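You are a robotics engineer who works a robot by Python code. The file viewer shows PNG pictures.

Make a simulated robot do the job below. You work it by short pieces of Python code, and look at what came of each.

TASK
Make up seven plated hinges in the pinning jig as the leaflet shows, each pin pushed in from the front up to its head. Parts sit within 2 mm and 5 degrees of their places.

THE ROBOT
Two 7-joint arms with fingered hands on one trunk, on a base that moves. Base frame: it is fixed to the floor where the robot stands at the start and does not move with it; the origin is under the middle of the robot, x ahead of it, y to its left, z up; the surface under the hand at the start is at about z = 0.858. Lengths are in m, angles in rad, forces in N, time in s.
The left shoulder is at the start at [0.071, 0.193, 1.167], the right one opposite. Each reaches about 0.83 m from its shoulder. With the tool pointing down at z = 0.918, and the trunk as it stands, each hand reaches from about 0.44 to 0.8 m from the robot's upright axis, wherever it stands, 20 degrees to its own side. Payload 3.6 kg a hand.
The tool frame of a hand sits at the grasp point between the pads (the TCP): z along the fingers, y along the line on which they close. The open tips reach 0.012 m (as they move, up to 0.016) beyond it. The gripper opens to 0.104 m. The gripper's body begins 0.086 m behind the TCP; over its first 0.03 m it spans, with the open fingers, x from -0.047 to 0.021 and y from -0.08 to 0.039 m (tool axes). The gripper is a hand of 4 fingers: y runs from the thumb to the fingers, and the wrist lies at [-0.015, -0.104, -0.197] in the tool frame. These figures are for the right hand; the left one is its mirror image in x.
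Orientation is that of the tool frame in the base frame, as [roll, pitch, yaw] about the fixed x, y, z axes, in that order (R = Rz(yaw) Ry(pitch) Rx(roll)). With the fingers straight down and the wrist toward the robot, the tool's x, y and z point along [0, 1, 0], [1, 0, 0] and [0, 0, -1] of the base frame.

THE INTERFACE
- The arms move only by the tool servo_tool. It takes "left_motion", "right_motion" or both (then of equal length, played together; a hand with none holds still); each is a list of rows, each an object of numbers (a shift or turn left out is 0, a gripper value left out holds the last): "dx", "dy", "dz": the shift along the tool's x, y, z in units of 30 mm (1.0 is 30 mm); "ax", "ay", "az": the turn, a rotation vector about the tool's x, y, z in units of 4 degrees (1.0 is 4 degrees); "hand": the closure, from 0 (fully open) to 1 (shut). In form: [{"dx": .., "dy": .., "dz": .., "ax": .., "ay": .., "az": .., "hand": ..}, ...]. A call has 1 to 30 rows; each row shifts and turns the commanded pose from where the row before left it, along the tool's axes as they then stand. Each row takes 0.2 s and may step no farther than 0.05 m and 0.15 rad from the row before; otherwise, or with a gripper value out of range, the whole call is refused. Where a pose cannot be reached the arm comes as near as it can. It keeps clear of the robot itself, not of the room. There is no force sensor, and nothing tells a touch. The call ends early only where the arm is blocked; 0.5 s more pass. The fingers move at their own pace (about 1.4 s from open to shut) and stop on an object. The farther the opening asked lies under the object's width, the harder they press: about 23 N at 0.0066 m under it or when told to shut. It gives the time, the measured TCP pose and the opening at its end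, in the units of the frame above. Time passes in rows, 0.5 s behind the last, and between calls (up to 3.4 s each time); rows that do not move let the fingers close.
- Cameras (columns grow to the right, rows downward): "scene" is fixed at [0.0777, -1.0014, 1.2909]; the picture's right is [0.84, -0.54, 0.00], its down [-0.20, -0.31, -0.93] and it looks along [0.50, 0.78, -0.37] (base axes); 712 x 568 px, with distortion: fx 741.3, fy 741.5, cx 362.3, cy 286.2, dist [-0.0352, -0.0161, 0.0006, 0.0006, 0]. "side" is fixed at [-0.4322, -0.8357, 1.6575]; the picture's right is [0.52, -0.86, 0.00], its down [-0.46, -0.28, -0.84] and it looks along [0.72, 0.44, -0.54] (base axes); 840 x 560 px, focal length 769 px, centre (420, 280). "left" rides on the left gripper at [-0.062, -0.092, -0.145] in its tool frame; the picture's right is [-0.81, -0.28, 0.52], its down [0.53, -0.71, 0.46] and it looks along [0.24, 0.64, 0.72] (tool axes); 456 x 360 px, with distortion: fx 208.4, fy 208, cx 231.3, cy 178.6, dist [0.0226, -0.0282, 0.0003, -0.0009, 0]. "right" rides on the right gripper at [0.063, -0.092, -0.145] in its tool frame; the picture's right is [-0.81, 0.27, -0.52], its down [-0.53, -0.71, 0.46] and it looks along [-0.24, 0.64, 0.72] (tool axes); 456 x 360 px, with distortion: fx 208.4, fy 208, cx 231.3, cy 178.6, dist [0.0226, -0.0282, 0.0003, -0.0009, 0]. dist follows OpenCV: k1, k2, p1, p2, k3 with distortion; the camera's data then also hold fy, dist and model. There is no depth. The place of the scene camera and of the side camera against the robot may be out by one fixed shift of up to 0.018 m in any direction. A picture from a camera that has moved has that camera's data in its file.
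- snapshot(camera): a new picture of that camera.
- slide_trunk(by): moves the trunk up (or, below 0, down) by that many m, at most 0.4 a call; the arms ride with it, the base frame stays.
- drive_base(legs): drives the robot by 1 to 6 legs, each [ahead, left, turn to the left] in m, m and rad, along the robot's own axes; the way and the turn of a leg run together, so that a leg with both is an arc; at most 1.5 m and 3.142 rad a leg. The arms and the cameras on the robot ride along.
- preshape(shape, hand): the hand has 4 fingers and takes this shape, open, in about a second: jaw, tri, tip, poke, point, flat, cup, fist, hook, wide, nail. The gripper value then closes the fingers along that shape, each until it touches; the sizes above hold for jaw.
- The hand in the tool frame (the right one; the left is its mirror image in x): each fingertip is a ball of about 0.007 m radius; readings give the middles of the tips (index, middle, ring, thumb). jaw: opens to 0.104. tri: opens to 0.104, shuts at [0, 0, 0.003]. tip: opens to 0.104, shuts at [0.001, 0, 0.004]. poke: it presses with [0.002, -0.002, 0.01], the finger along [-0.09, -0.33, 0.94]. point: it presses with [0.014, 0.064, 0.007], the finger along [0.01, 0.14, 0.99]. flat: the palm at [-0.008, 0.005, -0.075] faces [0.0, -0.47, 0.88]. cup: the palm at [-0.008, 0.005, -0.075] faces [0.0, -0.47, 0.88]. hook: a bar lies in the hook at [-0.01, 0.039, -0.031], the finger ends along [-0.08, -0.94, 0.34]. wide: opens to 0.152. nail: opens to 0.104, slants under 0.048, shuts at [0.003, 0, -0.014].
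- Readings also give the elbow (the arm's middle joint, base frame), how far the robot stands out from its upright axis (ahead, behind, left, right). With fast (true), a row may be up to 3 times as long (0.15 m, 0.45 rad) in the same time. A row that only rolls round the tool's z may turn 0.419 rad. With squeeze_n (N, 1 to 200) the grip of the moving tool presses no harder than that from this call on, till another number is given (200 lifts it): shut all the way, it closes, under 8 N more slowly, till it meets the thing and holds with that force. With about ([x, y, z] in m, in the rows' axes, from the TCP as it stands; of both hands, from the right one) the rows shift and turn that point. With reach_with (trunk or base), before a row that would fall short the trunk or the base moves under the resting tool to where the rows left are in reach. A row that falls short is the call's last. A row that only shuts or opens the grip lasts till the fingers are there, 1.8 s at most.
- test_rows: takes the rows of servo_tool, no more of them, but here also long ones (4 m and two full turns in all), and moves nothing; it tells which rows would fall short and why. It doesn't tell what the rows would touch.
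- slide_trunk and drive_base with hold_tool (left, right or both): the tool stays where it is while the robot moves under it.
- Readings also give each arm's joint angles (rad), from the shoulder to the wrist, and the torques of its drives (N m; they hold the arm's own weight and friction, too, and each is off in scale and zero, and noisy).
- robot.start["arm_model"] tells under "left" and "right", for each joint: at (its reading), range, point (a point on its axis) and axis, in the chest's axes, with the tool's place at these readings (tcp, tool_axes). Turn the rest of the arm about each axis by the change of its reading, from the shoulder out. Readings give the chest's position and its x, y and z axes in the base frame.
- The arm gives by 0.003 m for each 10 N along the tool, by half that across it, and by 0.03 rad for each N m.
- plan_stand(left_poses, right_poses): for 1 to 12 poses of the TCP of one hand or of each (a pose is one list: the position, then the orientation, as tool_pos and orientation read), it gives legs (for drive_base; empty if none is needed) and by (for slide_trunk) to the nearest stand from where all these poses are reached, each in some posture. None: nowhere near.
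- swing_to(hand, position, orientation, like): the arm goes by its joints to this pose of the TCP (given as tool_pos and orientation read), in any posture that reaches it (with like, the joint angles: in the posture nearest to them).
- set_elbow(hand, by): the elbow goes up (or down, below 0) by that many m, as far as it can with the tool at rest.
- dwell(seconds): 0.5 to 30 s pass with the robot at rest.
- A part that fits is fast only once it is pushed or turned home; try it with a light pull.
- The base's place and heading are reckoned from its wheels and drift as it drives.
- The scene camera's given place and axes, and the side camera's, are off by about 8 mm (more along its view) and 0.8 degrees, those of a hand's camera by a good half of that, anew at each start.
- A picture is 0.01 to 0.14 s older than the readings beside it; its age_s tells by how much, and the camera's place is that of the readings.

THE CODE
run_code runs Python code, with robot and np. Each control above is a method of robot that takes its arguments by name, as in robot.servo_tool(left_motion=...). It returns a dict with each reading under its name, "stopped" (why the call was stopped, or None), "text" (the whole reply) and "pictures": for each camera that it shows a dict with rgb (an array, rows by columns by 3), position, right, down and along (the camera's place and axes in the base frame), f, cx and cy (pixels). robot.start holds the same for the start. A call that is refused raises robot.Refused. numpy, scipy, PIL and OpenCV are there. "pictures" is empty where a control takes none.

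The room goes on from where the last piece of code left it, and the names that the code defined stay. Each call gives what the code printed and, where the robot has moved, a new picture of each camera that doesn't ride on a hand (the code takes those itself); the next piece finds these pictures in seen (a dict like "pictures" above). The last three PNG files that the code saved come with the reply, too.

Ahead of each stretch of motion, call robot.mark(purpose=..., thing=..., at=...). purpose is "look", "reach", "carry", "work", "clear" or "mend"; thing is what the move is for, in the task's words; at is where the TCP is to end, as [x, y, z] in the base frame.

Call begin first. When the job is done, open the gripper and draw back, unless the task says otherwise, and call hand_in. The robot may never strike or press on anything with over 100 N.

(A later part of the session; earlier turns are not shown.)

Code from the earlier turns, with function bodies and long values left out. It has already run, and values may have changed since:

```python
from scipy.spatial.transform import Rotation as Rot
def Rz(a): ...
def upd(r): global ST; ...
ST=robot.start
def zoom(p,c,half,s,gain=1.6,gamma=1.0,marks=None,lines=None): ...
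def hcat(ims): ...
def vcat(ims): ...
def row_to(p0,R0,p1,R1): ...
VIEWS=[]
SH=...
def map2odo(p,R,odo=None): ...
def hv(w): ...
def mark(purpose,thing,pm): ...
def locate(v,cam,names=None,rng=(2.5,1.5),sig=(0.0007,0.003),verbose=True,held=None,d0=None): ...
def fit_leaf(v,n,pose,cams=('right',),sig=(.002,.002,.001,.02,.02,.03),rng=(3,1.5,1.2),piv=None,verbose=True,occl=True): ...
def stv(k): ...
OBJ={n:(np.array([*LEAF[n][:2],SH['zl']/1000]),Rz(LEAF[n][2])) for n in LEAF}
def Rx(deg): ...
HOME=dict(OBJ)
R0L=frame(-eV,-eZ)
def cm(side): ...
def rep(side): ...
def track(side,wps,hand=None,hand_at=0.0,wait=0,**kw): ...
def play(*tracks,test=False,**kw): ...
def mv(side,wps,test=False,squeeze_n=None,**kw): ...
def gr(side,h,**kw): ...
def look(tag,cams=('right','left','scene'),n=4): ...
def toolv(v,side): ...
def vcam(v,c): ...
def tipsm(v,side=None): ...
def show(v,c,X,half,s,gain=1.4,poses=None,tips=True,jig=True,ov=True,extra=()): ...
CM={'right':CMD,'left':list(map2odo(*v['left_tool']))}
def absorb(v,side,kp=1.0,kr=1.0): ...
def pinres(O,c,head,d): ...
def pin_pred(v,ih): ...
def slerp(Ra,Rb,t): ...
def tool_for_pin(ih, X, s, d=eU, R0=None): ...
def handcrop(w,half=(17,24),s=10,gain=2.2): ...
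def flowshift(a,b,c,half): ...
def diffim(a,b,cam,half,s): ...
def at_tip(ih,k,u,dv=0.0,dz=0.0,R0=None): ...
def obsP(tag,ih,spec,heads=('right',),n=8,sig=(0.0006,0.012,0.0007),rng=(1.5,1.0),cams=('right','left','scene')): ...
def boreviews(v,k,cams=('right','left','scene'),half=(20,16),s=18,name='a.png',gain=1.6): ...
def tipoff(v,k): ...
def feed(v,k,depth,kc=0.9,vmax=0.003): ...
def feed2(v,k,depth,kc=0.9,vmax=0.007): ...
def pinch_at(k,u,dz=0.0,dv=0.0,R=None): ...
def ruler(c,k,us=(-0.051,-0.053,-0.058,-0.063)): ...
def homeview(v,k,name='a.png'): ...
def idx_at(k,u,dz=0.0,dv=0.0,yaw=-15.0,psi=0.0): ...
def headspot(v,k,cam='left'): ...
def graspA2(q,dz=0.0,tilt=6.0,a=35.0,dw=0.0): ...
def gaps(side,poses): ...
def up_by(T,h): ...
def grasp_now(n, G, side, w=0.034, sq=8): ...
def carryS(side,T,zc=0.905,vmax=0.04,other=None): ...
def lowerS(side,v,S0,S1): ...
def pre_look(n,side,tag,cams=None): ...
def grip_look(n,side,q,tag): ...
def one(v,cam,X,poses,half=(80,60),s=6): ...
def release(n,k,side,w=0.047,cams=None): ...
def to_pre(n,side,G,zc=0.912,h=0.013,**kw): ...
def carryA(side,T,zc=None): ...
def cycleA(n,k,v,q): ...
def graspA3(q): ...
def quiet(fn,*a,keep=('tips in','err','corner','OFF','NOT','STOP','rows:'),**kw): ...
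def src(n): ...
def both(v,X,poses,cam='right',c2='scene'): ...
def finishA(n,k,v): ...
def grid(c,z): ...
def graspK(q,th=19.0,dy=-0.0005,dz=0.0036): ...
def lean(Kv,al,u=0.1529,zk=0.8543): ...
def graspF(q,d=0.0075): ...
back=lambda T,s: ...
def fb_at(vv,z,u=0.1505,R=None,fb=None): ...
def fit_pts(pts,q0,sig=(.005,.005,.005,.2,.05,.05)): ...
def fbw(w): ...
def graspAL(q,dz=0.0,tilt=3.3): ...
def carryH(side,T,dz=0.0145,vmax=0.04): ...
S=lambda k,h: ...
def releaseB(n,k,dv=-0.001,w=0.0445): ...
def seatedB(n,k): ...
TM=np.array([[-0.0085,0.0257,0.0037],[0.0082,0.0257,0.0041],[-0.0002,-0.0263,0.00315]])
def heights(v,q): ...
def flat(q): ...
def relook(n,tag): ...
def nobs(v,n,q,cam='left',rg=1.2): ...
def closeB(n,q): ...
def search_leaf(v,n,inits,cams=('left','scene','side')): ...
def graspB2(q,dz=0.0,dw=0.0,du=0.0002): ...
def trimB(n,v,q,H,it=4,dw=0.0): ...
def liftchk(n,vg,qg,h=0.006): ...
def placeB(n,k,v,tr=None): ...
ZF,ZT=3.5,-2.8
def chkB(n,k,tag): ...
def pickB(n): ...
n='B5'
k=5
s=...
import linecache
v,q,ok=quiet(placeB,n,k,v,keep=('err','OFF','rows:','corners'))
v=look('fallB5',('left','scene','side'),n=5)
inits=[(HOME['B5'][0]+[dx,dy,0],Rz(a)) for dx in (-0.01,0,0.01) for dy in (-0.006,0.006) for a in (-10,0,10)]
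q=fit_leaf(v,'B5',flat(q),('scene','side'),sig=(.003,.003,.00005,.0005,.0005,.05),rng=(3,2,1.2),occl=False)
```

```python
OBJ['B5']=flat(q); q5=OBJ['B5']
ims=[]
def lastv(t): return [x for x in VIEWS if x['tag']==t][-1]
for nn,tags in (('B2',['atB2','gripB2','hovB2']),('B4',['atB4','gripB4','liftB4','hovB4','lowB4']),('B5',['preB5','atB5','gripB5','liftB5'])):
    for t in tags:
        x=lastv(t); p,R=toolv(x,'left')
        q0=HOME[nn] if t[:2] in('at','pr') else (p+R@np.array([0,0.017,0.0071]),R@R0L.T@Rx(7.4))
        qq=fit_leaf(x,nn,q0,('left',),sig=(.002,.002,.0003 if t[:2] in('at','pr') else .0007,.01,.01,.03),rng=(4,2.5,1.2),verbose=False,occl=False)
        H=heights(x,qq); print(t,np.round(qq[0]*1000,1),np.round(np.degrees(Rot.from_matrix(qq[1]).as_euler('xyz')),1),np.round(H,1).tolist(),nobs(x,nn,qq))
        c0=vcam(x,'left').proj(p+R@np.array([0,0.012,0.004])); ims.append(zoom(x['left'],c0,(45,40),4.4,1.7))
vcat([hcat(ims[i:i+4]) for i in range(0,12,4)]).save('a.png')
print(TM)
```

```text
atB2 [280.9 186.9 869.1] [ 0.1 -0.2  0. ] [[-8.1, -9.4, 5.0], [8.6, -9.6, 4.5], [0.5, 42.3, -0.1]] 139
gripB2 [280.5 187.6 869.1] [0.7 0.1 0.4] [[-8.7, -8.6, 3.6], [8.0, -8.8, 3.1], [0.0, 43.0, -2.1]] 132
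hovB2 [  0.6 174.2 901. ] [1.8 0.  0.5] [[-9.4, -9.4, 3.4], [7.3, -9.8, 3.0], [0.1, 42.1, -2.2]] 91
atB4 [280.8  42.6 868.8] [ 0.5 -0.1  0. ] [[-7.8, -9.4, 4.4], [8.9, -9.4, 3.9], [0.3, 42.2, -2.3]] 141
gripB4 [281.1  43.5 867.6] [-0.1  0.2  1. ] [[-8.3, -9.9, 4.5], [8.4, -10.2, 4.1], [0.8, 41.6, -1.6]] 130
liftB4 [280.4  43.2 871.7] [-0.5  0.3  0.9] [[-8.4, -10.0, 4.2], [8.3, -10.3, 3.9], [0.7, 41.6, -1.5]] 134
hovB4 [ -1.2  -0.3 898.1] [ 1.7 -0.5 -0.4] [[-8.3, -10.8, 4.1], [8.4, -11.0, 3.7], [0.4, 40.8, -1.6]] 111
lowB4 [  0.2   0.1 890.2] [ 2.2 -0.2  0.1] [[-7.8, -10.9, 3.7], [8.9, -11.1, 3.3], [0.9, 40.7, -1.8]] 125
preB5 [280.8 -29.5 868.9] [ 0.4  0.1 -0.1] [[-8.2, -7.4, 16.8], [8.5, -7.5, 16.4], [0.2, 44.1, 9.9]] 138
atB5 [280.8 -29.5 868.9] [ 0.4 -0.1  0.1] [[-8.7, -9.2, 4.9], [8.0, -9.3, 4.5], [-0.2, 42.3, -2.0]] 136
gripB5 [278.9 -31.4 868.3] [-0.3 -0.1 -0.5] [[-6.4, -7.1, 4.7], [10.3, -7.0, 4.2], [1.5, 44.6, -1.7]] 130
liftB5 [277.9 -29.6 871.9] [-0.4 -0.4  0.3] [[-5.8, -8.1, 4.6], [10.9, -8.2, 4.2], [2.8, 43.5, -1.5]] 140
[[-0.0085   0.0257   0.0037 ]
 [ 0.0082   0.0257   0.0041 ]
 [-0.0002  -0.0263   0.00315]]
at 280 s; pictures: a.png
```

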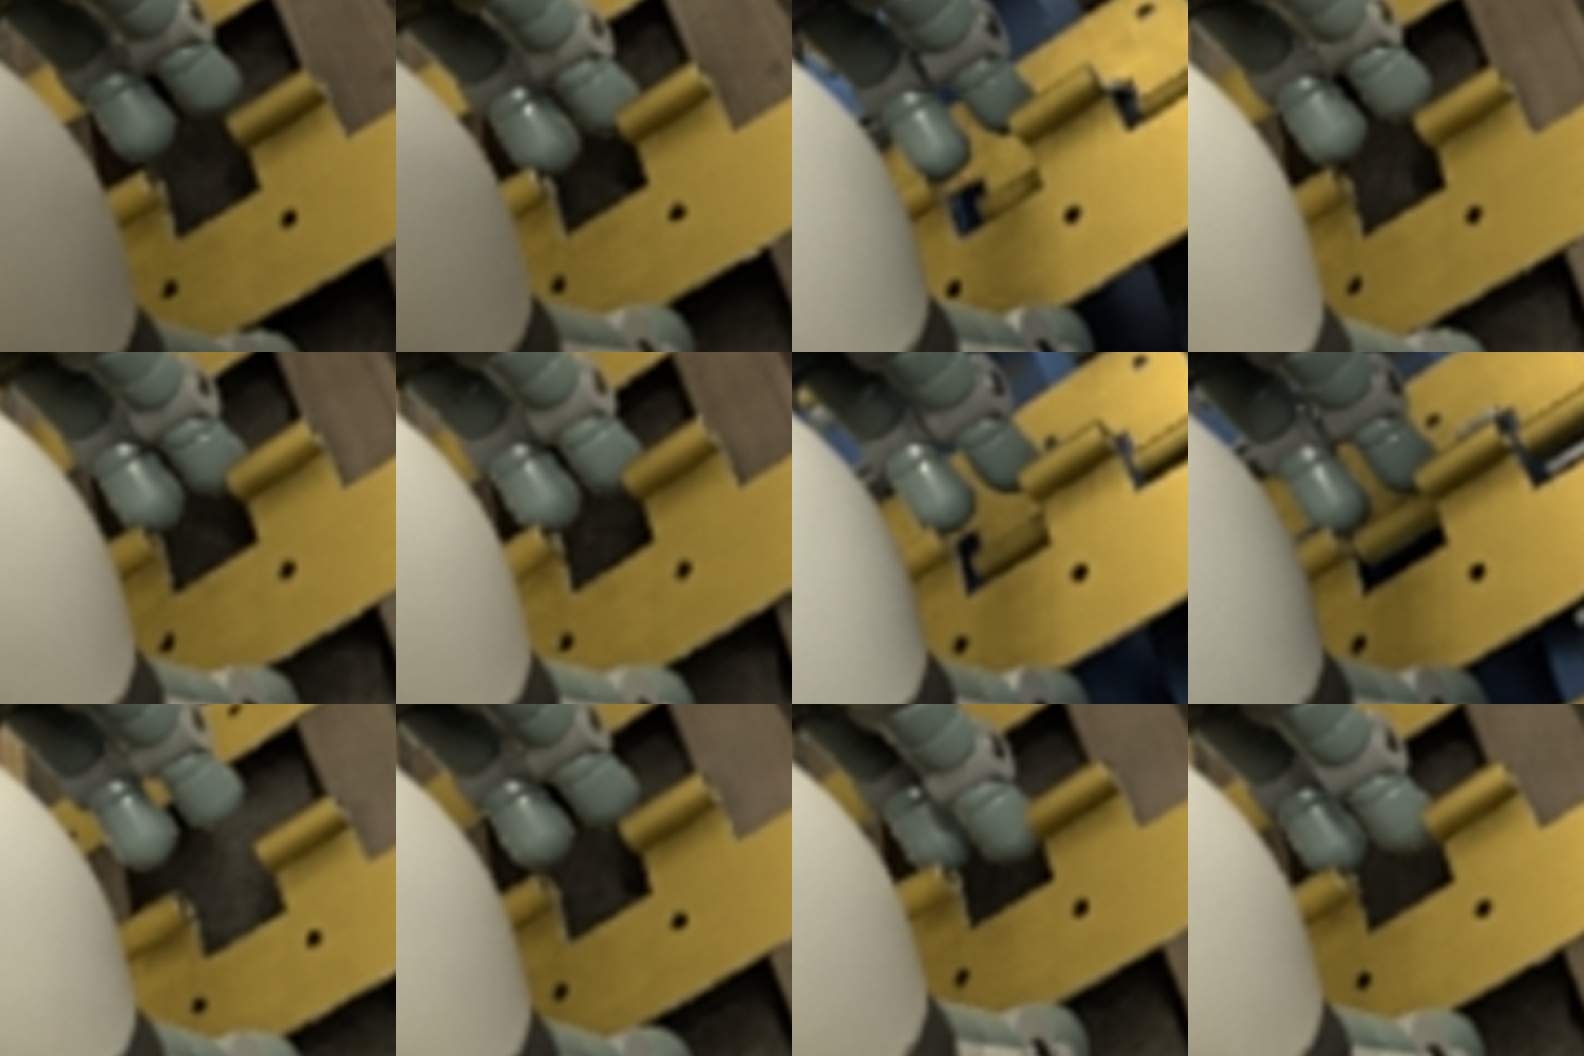

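```python
s='''
def pickB(n,purpose='reach',fresh=True):
    G=graspB2(OBJ[n]); p0,R0=cm('left'); mark(purpose,'two-knuckle leaf',G[0]); dr=(G[0]-p0)[:2]; dr/=np.linalg.norm(dr)
    way=[(np.r_[p0[:2]+0.02*dr,0.920],R0),(np.r_[G[0][:2]-0.03*dr,0.905],G[1]),up_by(G,0.024),up_by(G,0.011)]
    if fresh:
        first=map2odo(p0+[0,-0.0012,0.0008],R0); keep=[x.copy() for x in CM['left']]; CM['left'][0],CM['left'][1]=first
        tr=track('left',[(p0+[0,-0.002,0.016],R0)]+way,vmax=0.045,blend=0.006,acc=0.014,vstart=0.004,vend=0.005)
        CM['left'][0],CM['left'][1]=keep; tr=('left',[first]+tr[1],{0:hv(0.0445)})
    else:
        tr=track('left',way,vmax=0.045,blend=0.006,acc=0.014,vstart=0.006,vend=0.005); tr=('left',tr[1],{0:hv(0.0445)})
    g=gaps('left',tr[1]); r=play(tr,test=True); assert 'every row' in r['text'] and min(g.values())>15,g
    play(tr); v,q=pre_look(n,'left','pre'+n); print('err pre',np.round(v['left_d']*1000,1),'width',ST['left_grip_width'],ST['left_joint torques'])
    assert np.abs(v['left_d'][:3]).max()<0.005
    absorb(v,'left',0.9,[.6,.4,.6]); OBJ[n]=flat(q); G=graspB2(OBJ[n],dz=-0.0007)
    mv('left',[up_by(G,0.008),up_by(G,0.0035)],vmax=0.0045,vstart=0.004,vend=0.003,blend=0.001)
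    return downB(n)
def downB(n):
    v,q,H=relook(n,'near'+n)
    ex=H[:2,0].mean()-0.15; ef=H[:2,2].mean()-H[2,2]-(ZF-ZT); ey=(H[:2,1].mean()+H[2,1])/2-16.8; ez=H[2,2]+3.0
    p0,R0=cm('left'); d=-q[1]@np.array([0.9*ex,0.8*ey,0])/1000; R1=q[1]@Rx(np.degrees(ef/52)*0.7 if abs(ef)>0.4 else 0)@q[1].T@R0
    play(('left',[map2odo(p0+d-[0,0,0.25*ez/1000],R1),map2odo(p0+d-[0,0,ez/1000],R1)],{}))
    for i in range(2):
        v,q,H=relook(n,'at'+n); lag=v['left_d'][2]*1000; print('err lag %.2f'%lag,ST['left_joint torques'])
        if H[2,2]<-2.1 or i==1: break
        p0,R0=cm('left'); play(('left',[map2odo(p0-[0,0,(H[2,2]+2.8)/1000],R0)],{}))
    ex=H[:2,0].mean(); ef=H[:2,2].mean()-H[2,2]-(ZF-ZT); ey=(H[:2,1].mean()+H[2,1])/2-16.8
    if not(H[2,2]<-1.8 and abs(ex)<0.9 and abs(ef)<1.0 and abs(ey)<1.8): print('TRIM OFF'); return v,q,False,show(v,'left',q[0]+[0,0.018,0],(80,60),4,poses={n:q},gain=1.6)
    return closeB(n,q)
def closeB(n,q):
    gr('left',hv(0.034),squeeze_n=8)
    vg,qg=grip_look(n,'left',q,'grip'+n); H=heights(vg,qg); print('err grip',np.round(H,1).tolist(),round(ST['left_grip_width']*1000,1),nobs(vg,n,qg))
    if not(0.0352<ST['left_grip_width']<0.041 and nobs(vg,n,qg)>70 and H[2,2]<-1.5 and abs(H[:2,0].mean())<1.2): print('GRIP OFF'); return vg,qg,False,show(vg,'left',qg[0]+[0,0.018,0],(80,60),4,poses={n:qg},gain=1.6)
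    return liftchk(n,vg,qg,0.005)
'''
def defsrc(s,name):
    linecache.cache[name]=(len(s),None,s.splitlines(True),name); exec(compile(s,name,'exec'),globals())
defsrc(s,'pickB_v3')
v=lastv('fallB5'); absorb(v,'left',0.9,[.3,.3,.6])
n='B5';k=5
v,q,ok,im=quiet(pickB,n,'mend',False,keep=('err','OFF','rows:')); print(ok); im.save('a.png')
```

```text
10 rows: every row is in reach
err pre [ 0.7 -0.6  1.4  1.7  0.6 -2.4] width 0.0444 [14.35, 6.48, 6.88, 3.21, 0.53, 0.48, 0.13]
err nearB5 fingers z [6.81 6.42] thumb z 0.42 x -0.14 thumb x -0.13 y 16.41
err atB5 fingers z [4.75 4.34] thumb z -1.73 x 0.66 thumb x 0.61 y 17.54
err lag 1.68 [12.66, 5.17, 6.03, 2.53, 0.31, 0.42, 0.01]
err atB5 fingers z [4.42 4.02] thumb z -2.03 x 0.58 thumb x 0.52 y 16.86
err lag 2.44 [12.44, 5.04, 4.71, 2.52, 0.16, 0.2, 0.08]
err grip [[-7.6, -10.0, 4.1], [9.1, -10.4, 3.7], [1.6, 41.4, -2.9]] 37.3 131
err lift [[-5.1, -9.1, 4.2], [11.5, -9.5, 3.6], [4.1, 42.2, -2.7]] 34.9 136 drift [-2.39  0.88  0.28]
False
at 286 s; pictures: scene, side, a.png
```

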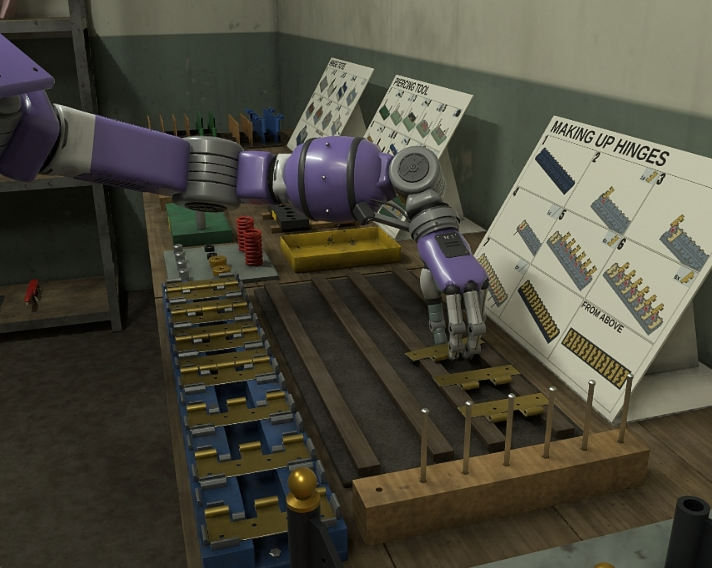

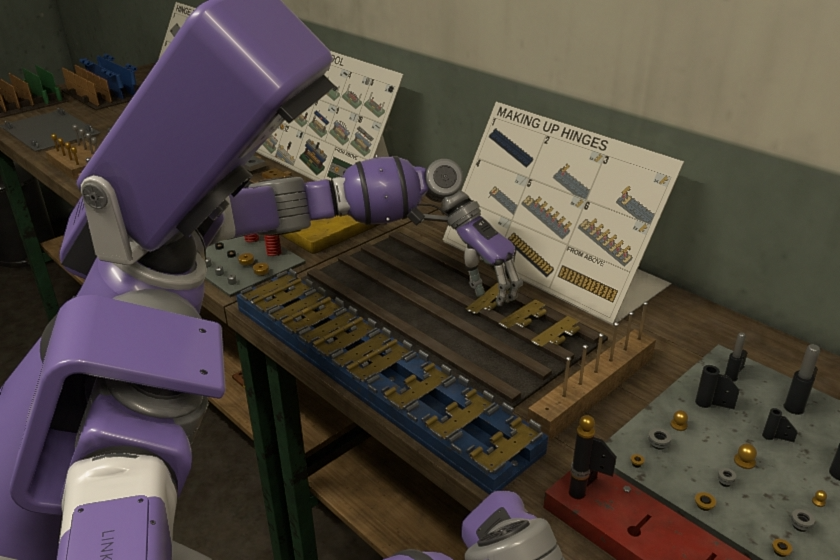

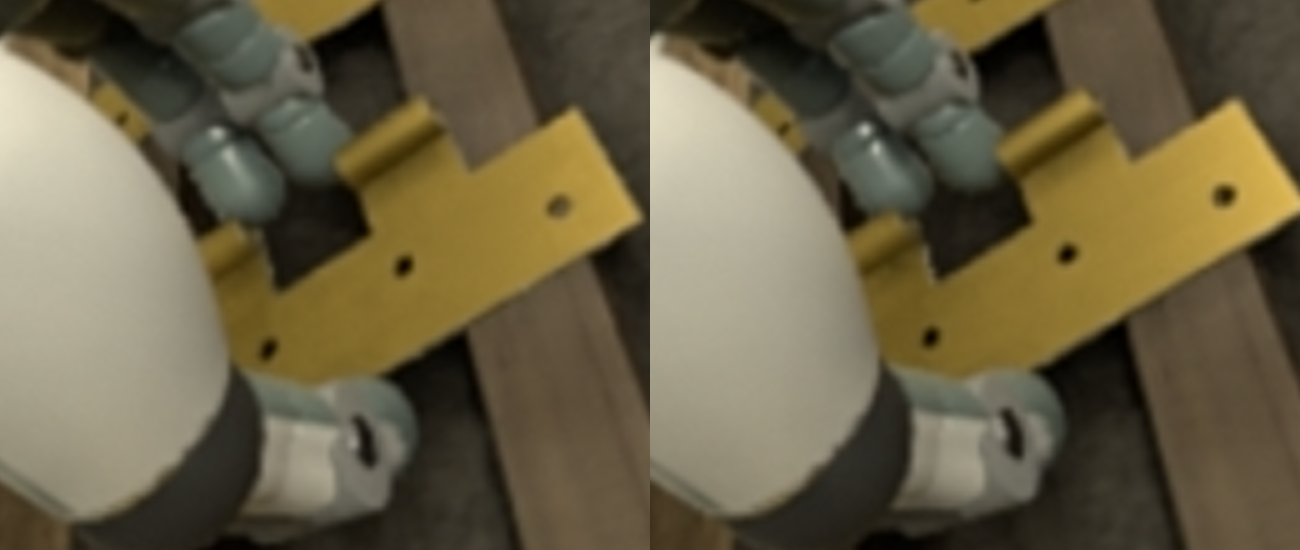

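```python
print(np.round(q[0]*1000,1),np.round(np.degrees(Rot.from_matrix(q[1]).as_euler('xyz')),1),np.round(v['left_d']*1000,1))
hh=q[0][2]-SH['zl']/1000
p0,R0=cm('left'); mark('mend','two-knuckle leaf',p0-[0,0,hh])
dz=max(hh-0.0012,0)
pw=map2odo(p0-[0,0,dz],R0); row=row_to(CM['left'][0],CM['left'][1],*pw)
upd(robot.servo_tool(left_motion=[row,{},{'hand':float(hv(0.0445))}])); CM['left'][0],CM['left'][1]=pw; rep('left')
OBJ[n]=flat(q)
v=look('reB5',('left',),n=6); locate(v,'left',rng=(3,1.5),sig=(0.0012,0.004))
q=fit_leaf(v,n,OBJ[n],('left',),sig=(.002,.002,.0005,.01,.01,.04),rng=(4,2,1.2)); print(np.round(heights(v,q),1),nobs(v,n,q))
show(v,'left',q[0]+[0,0.018,0],(80,60),5,poses={n:q},gain=1.6).save('a.png')
```

```text
[275.  -24.8 872.6] [ 0.4 -0.7  6.3] [ 0.5  0.1 -0.3  1.4 -0.8  0.2]
left t 288.3 tcp [274.4 -23.4 875.1] meas-cmd mm [ -2.  -15.4   0.1] mrad [  2.4  -2.  -20.3] width 44.8 elbow [0.02 0.24 1.06]
   q [1.39, 0.92, -0.74, 1.14, 1.77, -1.18, -1.04] tips [[-9.5, 29.3, 3.7], [8.3, 29.1, 4.1], [-0.4, -30.6, 3.0]]
left seen-prior mm [0.1  0.59 0.  ] mrad [ 0.7  0.7 -1. ] sd [0.17 0.31 0.41 2.14 1.85 1.76] n 20 294 rms 0.96
B5 at [274.73 -25.16 868.84] deg [ 0.46 -0.2   5.71] | moved [-0.09 -0.35 -0.15] [ 0.47 -0.17 -0.56] sd [0.16 0.3  0.39 0.39 0.48 0.39] {'left': 147} rms 0.74
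[[-5.2 -8.3  6. ]
 [11.5 -8.6  5.5]
 [ 3.7 43.1 -0.9]] 147
at 288 s; pictures: scene, side, a.png
```

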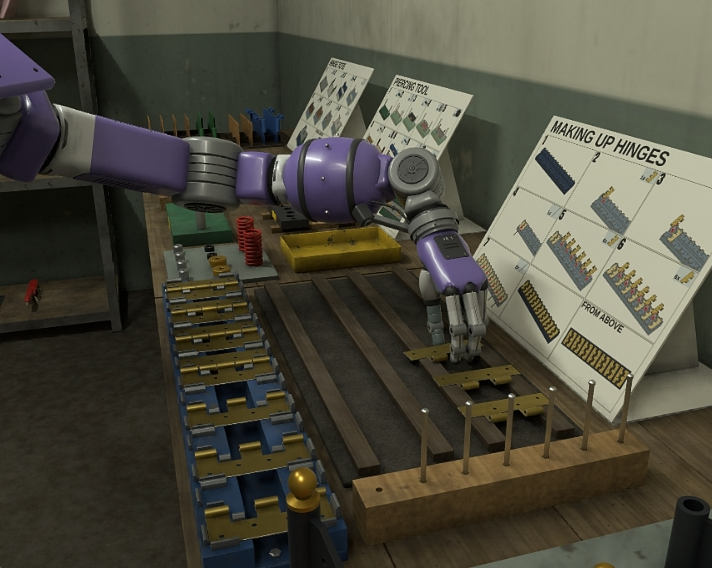

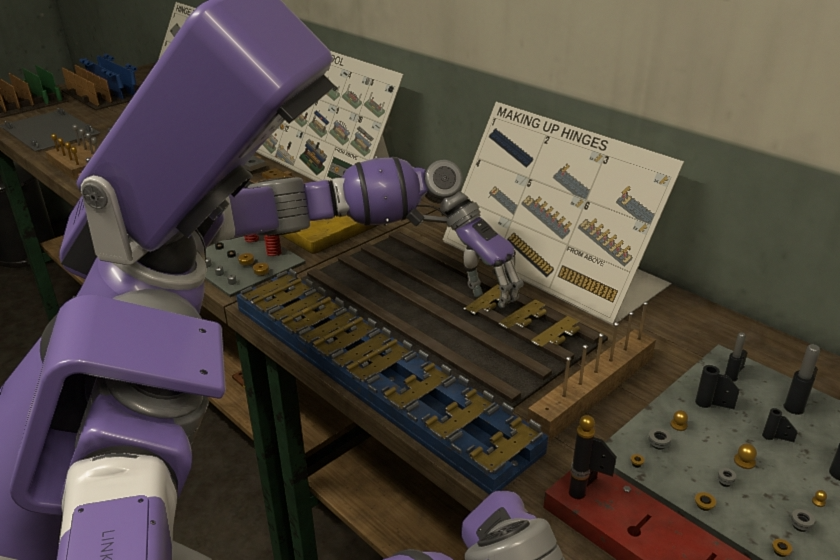

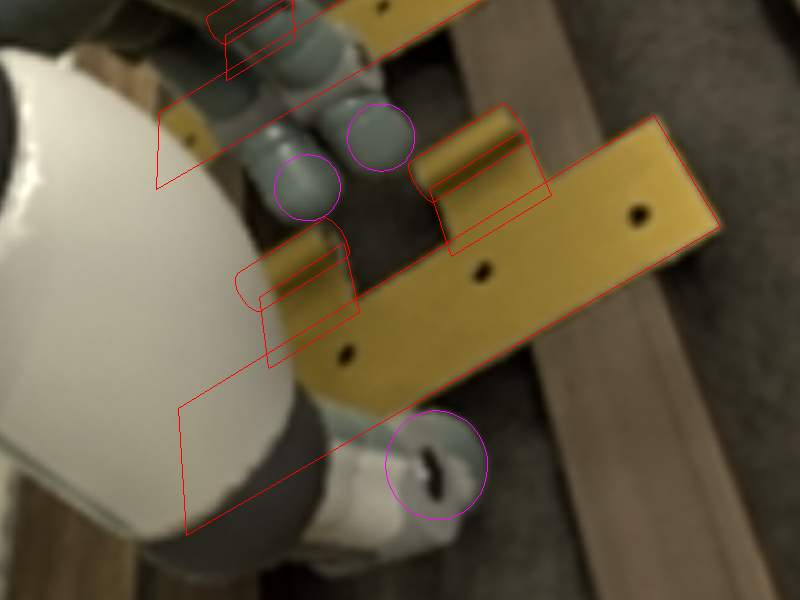

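```python
s='''
XT=-0.45; DZF=5.9
def trimB(q,H,zt,zmid):
    ex=H[:2,0].mean()-XT; ef=H[:2,2].mean()-H[2,2]-DZF; ey=(H[:2,1].mean()+H[2,1])/2-16.6
    p0,R0=cm('left'); d=-q[1]@np.array([0.95*ex,0.8*ey,0])/1000; an=np.degrees(ef/52)*0.8 if abs(ef)>0.3 else 0; R1=q[1]@Rx(an)@q[1].T@R0
    z0=H[2,2]+26.3*np.radians(an)
    play(('left',[map2odo(p0+d+[0,0,(zmid-z0)/1000],R1),map2odo(p0+d+[0,0,(zt-z0)/1000],R1)],{}))
def downB(n):
    v,q,H=relook(n,'near'+n); absorb0=v['left_d'][2]*1000
    trimB(q,H,-2.1,H[2,2]-0.3)
    v,q,H=relook(n,'at'+n); print('err lag %.2f'%(v['left_d'][2]*1000-absorb0),ST['left_joint torques'])
    ex=H[:2,0].mean(); ef=H[:2,2].mean()-H[2,2]-DZF; ey=(H[:2,1].mean()+H[2,1])/2-16.6
    if not(H[2,2]<-1.25 and -1.0<ex<0.2 and abs(ef)<1.0 and abs(ey)<1.8): print('TRIM OFF'); return v,q,False,show(v,'left',q[0]+[0,0.018,0],(80,60),4,poses={n:q},gain=1.6)
    return closeB(n,q)
'''
defsrc(s,'downB_v2')
OBJ[n]=flat(q); v,q,H=relook(n,'re2'+n)
mark('mend','two-knuckle leaf',graspB2(q)[0])
ex=H[:2,0].mean()-XT; ef=H[:2,2].mean()-H[2,2]-DZF; ey=(H[:2,1].mean()+H[2,1])/2-16.6
p0,R0=cm('left'); d=-q[1]@np.array([ex,0.8*ey,0])/1000; an=np.degrees(ef/52)*0.8; R1=q[1]@Rx(an)@q[1].T@R0
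play(('left',[map2odo(p0+0.3*d+[0,0,0.0012],R0),map2odo(p0+d+[0,0,0.0008],R1)],{}))
v,q,ok,im=quiet(downB,n,keep=('err','OFF','rows:')); print(ok); im.save('a.png')
```

```text
err re2B5 fingers z [5.65 5.25] thumb z -0.77 x 3.27 thumb x 3.64 y 17.32
left t 289.0 tcp [269.5 -23.4 875. ] meas-cmd mm [ -3.3 -14.5  -0.8] mrad [ -2.5  -2.5 -20.3] width 44.8 elbow [0.02 0.24 1.05]
   q [1.38, 0.93, -0.74, 1.17, 1.76, -1.17, -1.03] tips [[-9.5, 29.3, 3.7], [8.3, 29.1, 4.1], [-0.4, -30.6, 3.0]]
err nearB5 fingers z [6.16 5.77] thumb z -0.12 x -0.56 thumb x -0.24 y 17.41
err atB5 fingers z [5.35 4.96] thumb z -0.97 x -0.40 thumb x -0.03 y 15.90
err lag 1.14 [13.93, 6.11, 5.94, 2.72, 0.36, 0.21, 0.09]
TRIM OFF
False
at 290 s; pictures: scene, side, a.png
```

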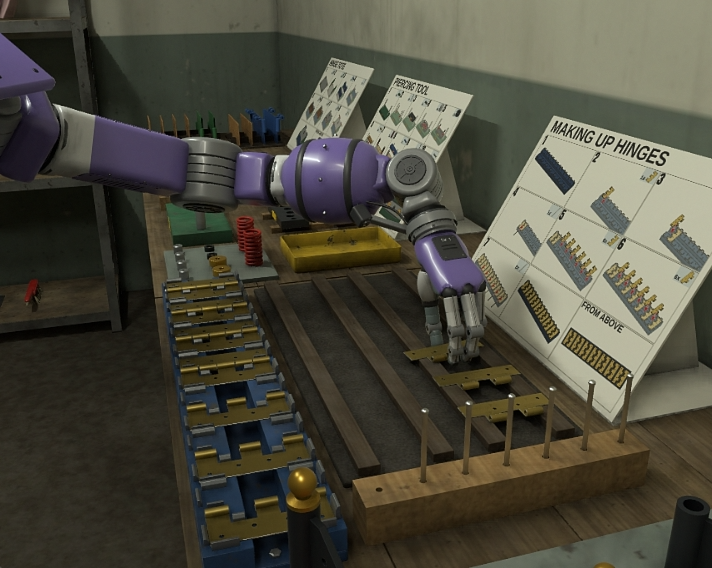

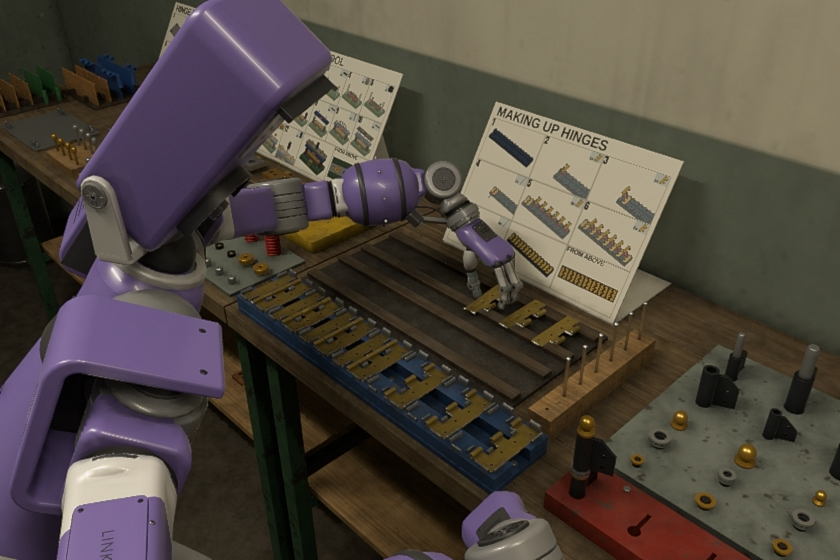

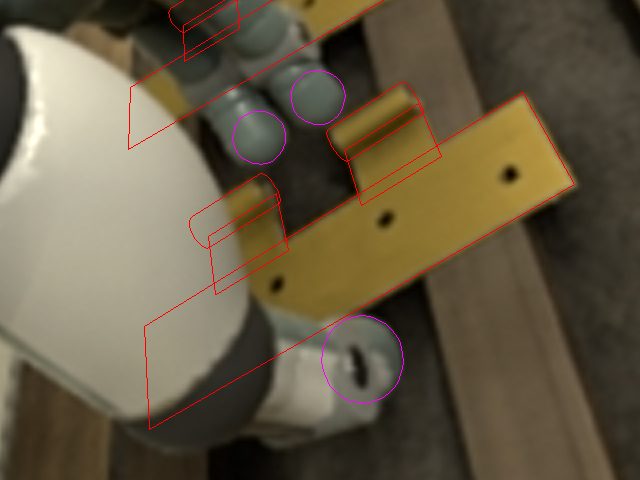

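```python
p0,R0=cm('left'); play(('left',[map2odo(p0-[0,0,0.0009],R0)],{}))
v,q,H=relook(n,'at'+n); print(ST['left_joint torques'])
ex=H[:2,0].mean()
if -1.0<ex<0.2 and H[2,2]<-1.25:
    v,q,ok,im=quiet(closeB,n,q,keep=('err','OFF','rows:')); print(ok); im.save('a.png')
```

```text
left t 290.3 tcp [270.  -25.2 874. ] meas-cmd mm [ -2.9 -15.7   1.1] mrad [ -0.3  -4.3 -21.3] width 44.9 elbow [0.02 0.24 1.05]
   q [1.38, 0.93, -0.74, 1.16, 1.76, -1.17, -1.03] tips [[-9.5, 29.3, 3.7], [8.3, 29.1, 4.1], [-0.4, -30.6, 3.0]]
err atB5 fingers z [5.06 4.67] thumb z -1.22 x -0.14 thumb x 0.28 y 15.87
[11.88, 5.33, 5.69, 2.36, 0.37, 0.24, 0.01]
at 290 s; pictures: scene, side
```

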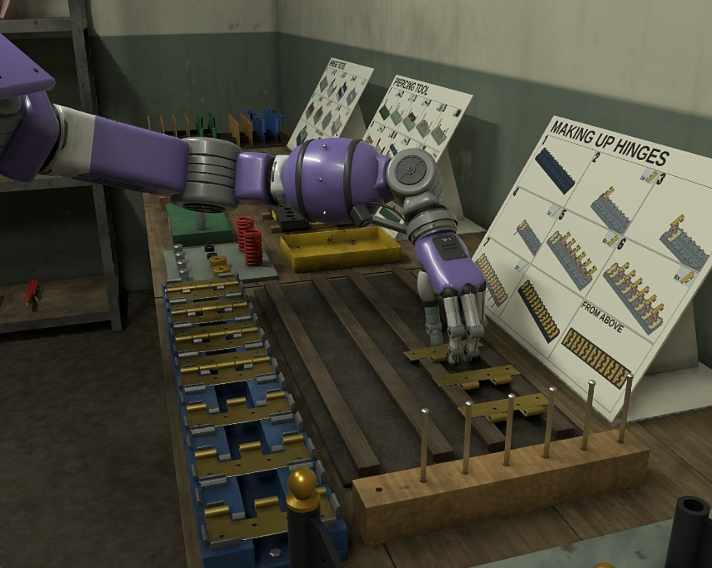

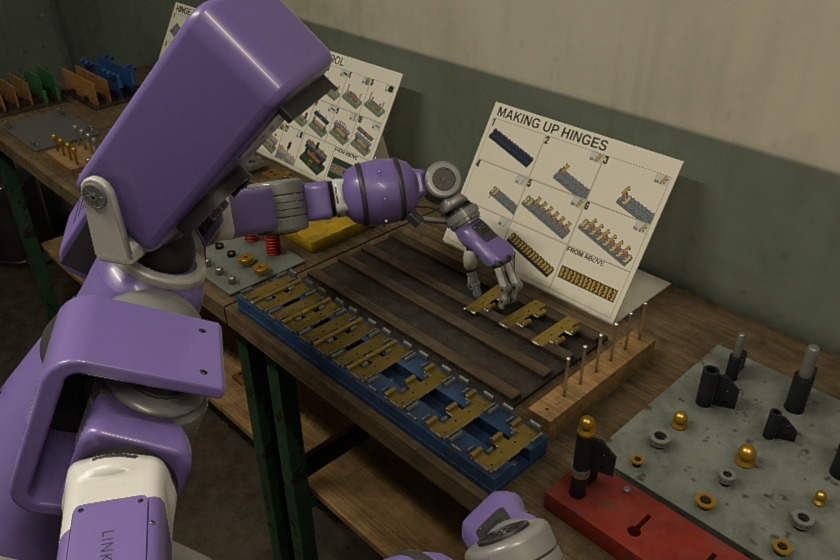

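```python
p0,R0=cm('left'); an=0.85; R1=q[1]@Rx(an)@q[1].T@R0
play(('left',[map2odo(p0-[0,0,0.0263*np.radians(an)-0.0001]+q[1]@[-0.0002,0,0],R1)],{}))
v,q,H=relook(n,'at'+n); print(ST['left_joint torques'])
ex=H[:2,0].mean()
if -1.0<ex<0.2 and H[2,2]<-1.0:
    v,q,ok,im=quiet(closeB,n,q,keep=('err','OFF','rows:')); print(ok); im.save('a.png')
```

```text
left t 290.7 tcp [270.  -25.7 873.7] meas-cmd mm [ -2.8 -16.2   1.1] mrad [ -5.9  -7.9 -21.3] width 45.3 elbow [0.02 0.24 1.06]
   q [1.38, 0.93, -0.75, 1.17, 1.75, -1.17, -1.02] tips [[-9.5, 29.3, 3.7], [8.3, 29.1, 4.1], [-0.4, -30.6, 3.0]]
err atB5 fingers z [4.61 4.29] thumb z -1.08 x -0.28 thumb x 0.20 y 15.51
[13.26, 5.43, 5.51, 3.01, 0.32, 0.22, 0.12]
err grip [[-8.0, -9.2, 4.3], [8.7, -9.2, 3.9], [0.2, 42.4, -2.0]] 37.8 132
err lift [[-5.8, -8.2, 4.8], [10.9, -8.3, 4.1], [2.6, 43.3, -2.1]] 36.0 137 drift [-2.16  0.87  0.49]
False
at 293 s; pictures: scene, side, a.png
```

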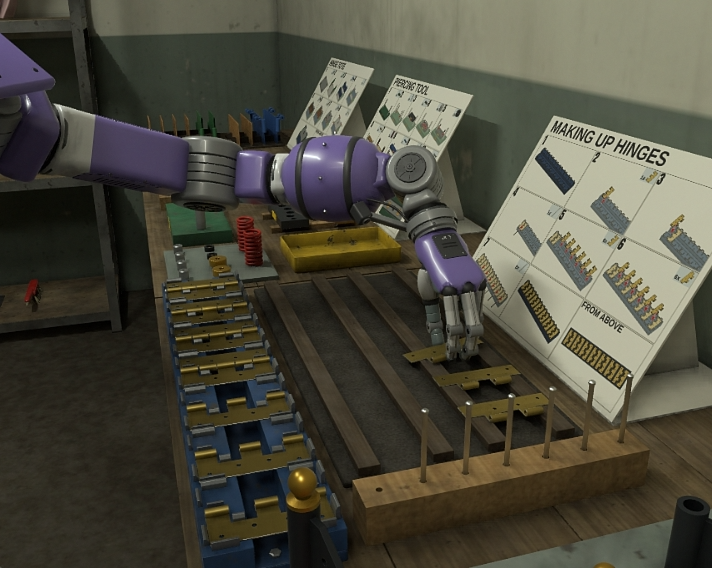

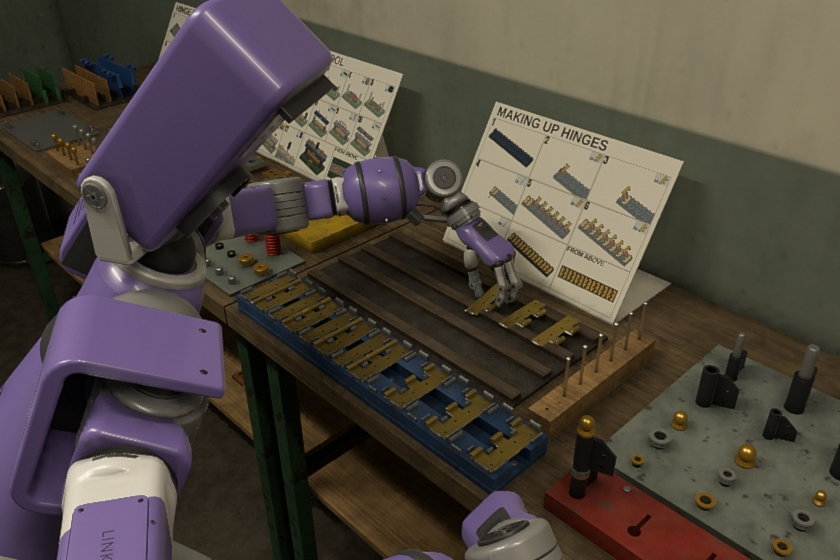

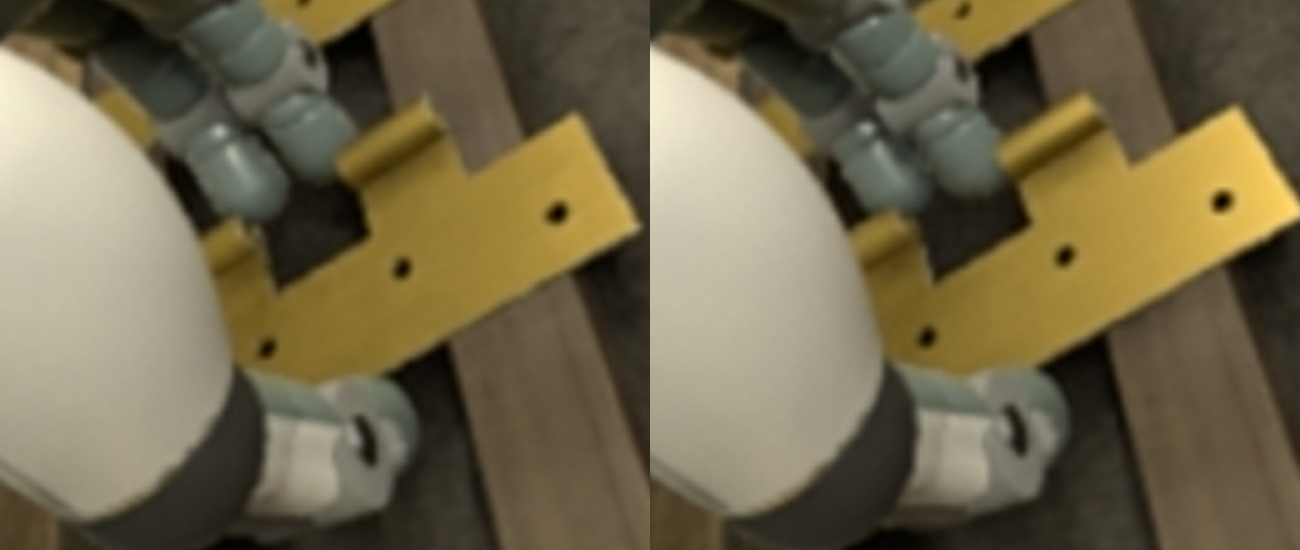

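```python
print(np.round(q[0]*1000,1),np.round(np.degrees(Rot.from_matrix(q[1]).as_euler('xyz')),1),np.round(v['left_d']*1000,1))
hh=q[0][2]-SH['zl']/1000
p0,R0=cm('left'); mark('mend','two-knuckle leaf',p0+[0.006,0,-hh])
dz=max(hh-0.0015,0); c0=[x.copy() for x in CM['left']]
pa=map2odo(p0+[0.004,0,-0.3*dz],R0); pw=map2odo(p0+[0.006,0,-dz],R0)
upd(robot.servo_tool(left_motion=[row_to(c0[0],c0[1],*pa),row_to(*pa,*pw),{'hand':float(hv(0.0445))}])); CM['left'][0],CM['left'][1]=pw; rep('left')
OBJ[n]=flat((q[0]+[0.006,0,0],q[1]))
v=look('reB5',('left',),n=6); locate(v,'left',rng=(3,1.5),sig=(0.0012,0.004))
q=fit_leaf(v,n,OBJ[n],('left',),sig=(.002,.002,.0005,.01,.01,.04),rng=(4,2,1.2)); print(np.round(heights(v,q),1),nobs(v,n,q))
OBJ[n]=flat(q); v,q,H=relook(n,'re2'+n)
show(v,'left',q[0]+[0,0.018,0],(80,60),5,poses={n:q},gain=1.6).save('a.png')
```

```text
[271.6 -27.7 872.6] [ 1.3 -1.3  5.2] [-0.2 -0.  -0.4 -1.4 -3.4 -1.7]
left t 294.4 tcp [276.2 -25.4 874.7] meas-cmd mm [ -2.7 -15.5  -1.6] mrad [ -5.3  -5.  -22.8] width 44.1 elbow [0.03 0.23 1.05]
   q [1.4, 0.91, -0.75, 1.13, 1.75, -1.18, -1.04] tips [[-8.8, 29.1, 3.9], [8.1, 28.9, 4.0], [1.1, -29.2, 2.9]]
left seen-prior mm [-0.5  -0.7  -0.79] mrad [ 1.8 -0.3  2.9] sd [0.16 0.3  0.42 2.21 1.88 1.77] n 18 304 rms 1.22
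B5 at [277.41 -28.05 868.59] deg [ 0.56 -0.11  4.51] | moved [ 0.08 -0.38 -0.36] [ 0.56 -0.08 -0.69] sd [0.17 0.29 0.39 0.4  0.48 0.38] {'left': 143} rms 0.81
[[-5.7 -8.6  6.2]
 [11.  -8.5  5.8]
 [ 1.9 43.1  0.3]] 144
err re2B5 fingers z [5.72 5.34] thumb z 0.36 x 2.67 thumb x 1.88 y 17.17
at 294 s; pictures: scene, side, a.png
```

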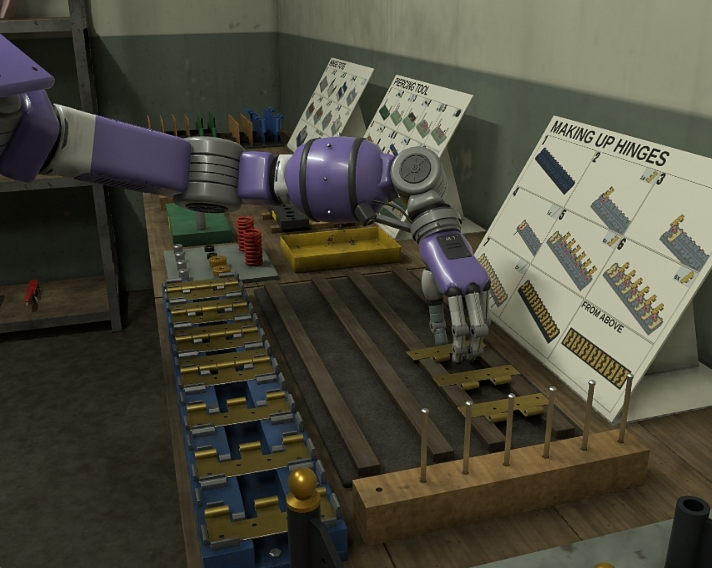

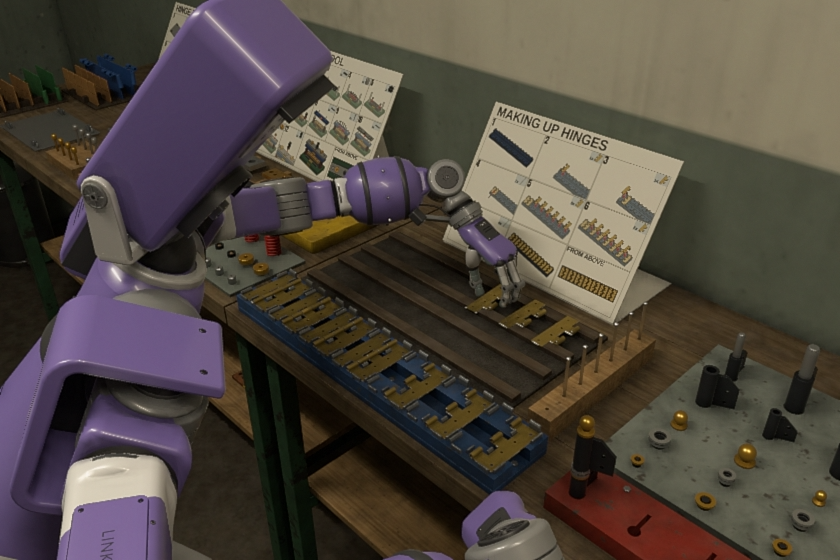

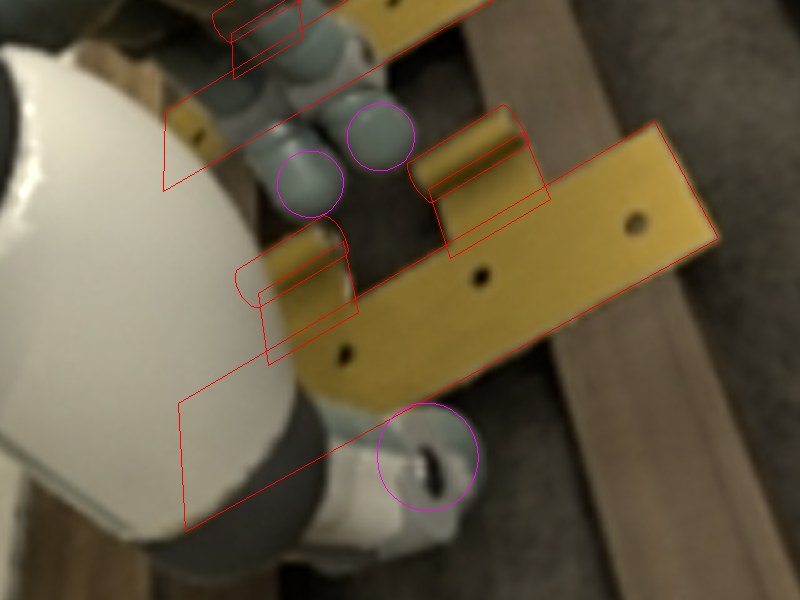

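```python
s='''
XT=-1.15; DZF=5.6; SQB=5
def trimB(q,H,zs,kx=0.95):
    ex=H[:2,0].mean()-XT; ef=H[:2,2].mean()-H[2,2]-DZF; ey=(H[:2,1].mean()+H[2,1])/2-16.9; ew=H[2,0]-H[:2,0].mean()-0.5
    yaw=np.degrees(ew/52)*0.8 if abs(ew)>0.4 else 0; ex+=np.radians(yaw)*25.7
    p0,R0=cm('left'); d=-q[1]@np.array([kx*ex,0.6*ey,0])/1000; an=np.degrees(ef/52)*0.8 if abs(ef)>0.3 else 0; R1=q[1]@Rz(yaw)@Rx(an)@q[1].T@R0
    z0=H[2,2]+26.3*np.radians(an)
    play(('left',[map2odo(p0+d+[0,0,(z-z0)/1000],R1) for z in zs],{}))
def downB(n):
    v,q,H=relook(n,'near'+n); absorb0=v['left_d'][2]*1000
    trimB(q,H,[H[2,2]-0.2,-2.2])
    v,q,H=relook(n,'at'+n); print('err lag %.2f'%(v['left_d'][2]*1000-absorb0),ST['left_joint torques'])
    ex=H[:2,0].mean(); ef=H[:2,2].mean()-H[2,2]-DZF; ey=(H[:2,1].mean()+H[2,1])/2-16.9
    if not(H[2,2]<-0.9 and abs(ex-XT-0.1)<0.45 and abs(ef)<0.8 and abs(ey)<1.6): print('TRIM OFF'); return v,q,False,show(v,'left',q[0]+[0,0.018,0],(80,60),4,poses={n:q},gain=1.6)
    return closeB(n,q)
def closeB(n,q):
    gr('left',hv(0.034),squeeze_n=SQB)
    vg,qg=grip_look(n,'left',q,'grip'+n); H=heights(vg,qg); print('err grip',np.round(H,1).tolist(),round(ST['left_grip_width']*1000,1),nobs(vg,n,qg))
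    if not(0.0352<ST['left_grip_width']<0.041 and nobs(vg,n,qg)>70 and H[2,2]<-1.3 and -1.7<H[:2,0].mean()<0.1): print('GRIP OFF'); return vg,qg,False,show(vg,'left',qg[0]+[0,0.018,0],(80,60),4,poses={n:qg},gain=1.6)
    return liftchk(n,vg,qg,0.005)
'''
defsrc(s,'downB_v3')
mark('mend','two-knuckle leaf',graspB2(q)[0])
trimB(q,H,[0.5],kx=1.0)
v,q,ok,im=quiet(downB,n,keep=('err','OFF','rows:')); print(ok); im.save('a.png')
```

```text
Traceback (most recent call last):
  File "code200", line 24, in <module>
    trimB(q,H,[0.5],kx=1.0)
    ~~~~~^^^^^^^^^^^^^^^^^^
Refused: row 1 steps farther than a row can; nothing moved
at 294 s; pictures: scene, side
```

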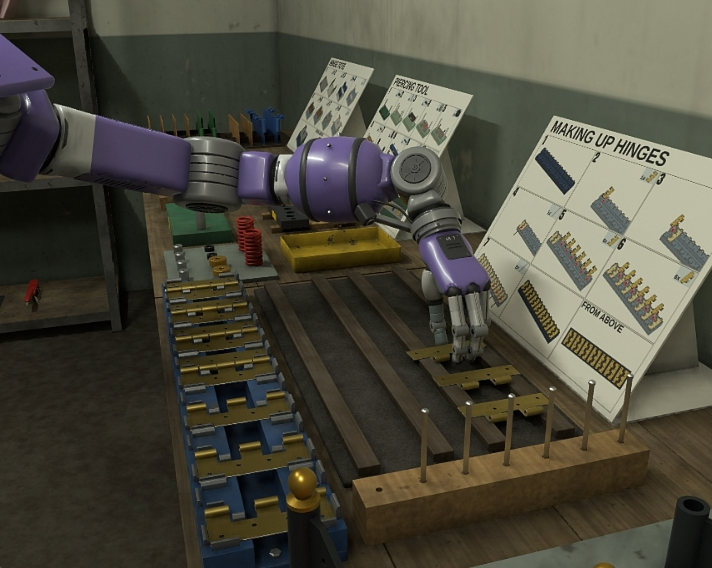

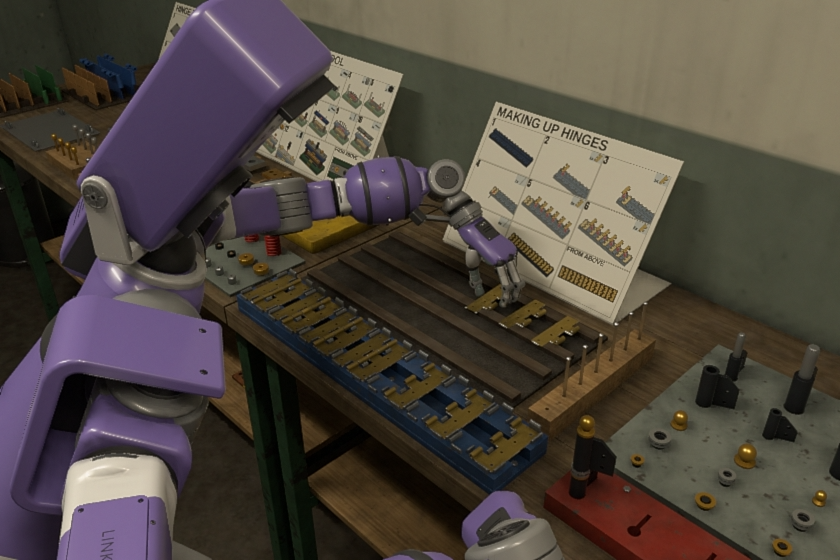

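```python
print(np.round(Rz(0.1),3).tolist(),np.round(Rx(1),4).tolist())
assert abs(Rz(0.1)[1,0]-np.sin(0.1))<1e-6 and abs(Rx(1)[2,1]-np.sin(np.radians(1)))<1e-6
defsrc(s.replace("@Rz(yaw)@","@Rz(np.radians(yaw))@"),'downB_v4')
print(np.round(cm('left')[0]*1000,1))
mark('mend','two-knuckle leaf',graspB2(q)[0])
trimB(q,H,[0.5],kx=1.0)
v,q,ok,im=quiet(downB,n,keep=('err','OFF','rows:')); print(ok); im.save('a.png')
```

```text
[[0.995, -0.1, 0.0], [0.1, 0.995, 0.0], [0.0, 0.0, 1.0]] [[1.0, 0.0, 0.0], [0.0, 0.9998, -0.0175], [0.0, 0.0175, 0.9998]]
[278.9  -9.8 876.2]
left t 295.0 tcp [272.8 -27.5 875. ] meas-cmd mm [ -2.8 -17.2  -1.6] mrad [  2.2  -4.6 -18.1] width 44.1 elbow [0.03 0.23 1.05]
   q [1.4, 0.91, -0.75, 1.13, 1.75, -1.19, -1.05] tips [[-8.8, 29.1, 3.9], [8.1, 28.9, 4.0], [1.1, -29.2, 2.9]]
err nearB5 fingers z [5.52 5.15] thumb z 0.04 x -1.25 thumb x -1.06 y 15.75
err atB5 fingers z [4.66 4.25] thumb z -1.27 x -1.26 thumb x -1.17 y 17.44
err lag 1.02 [15.01, 5.54, 6.38, 2.86, 0.49, 0.27, 0.07]
err grip [[-10.3, -8.3, 4.8], [6.4, -8.6, 4.4], [-1.3, 43.2, -1.5]] 38.5 127
GRIP OFF
False
at 297 s; pictures: scene, side, a.png
```

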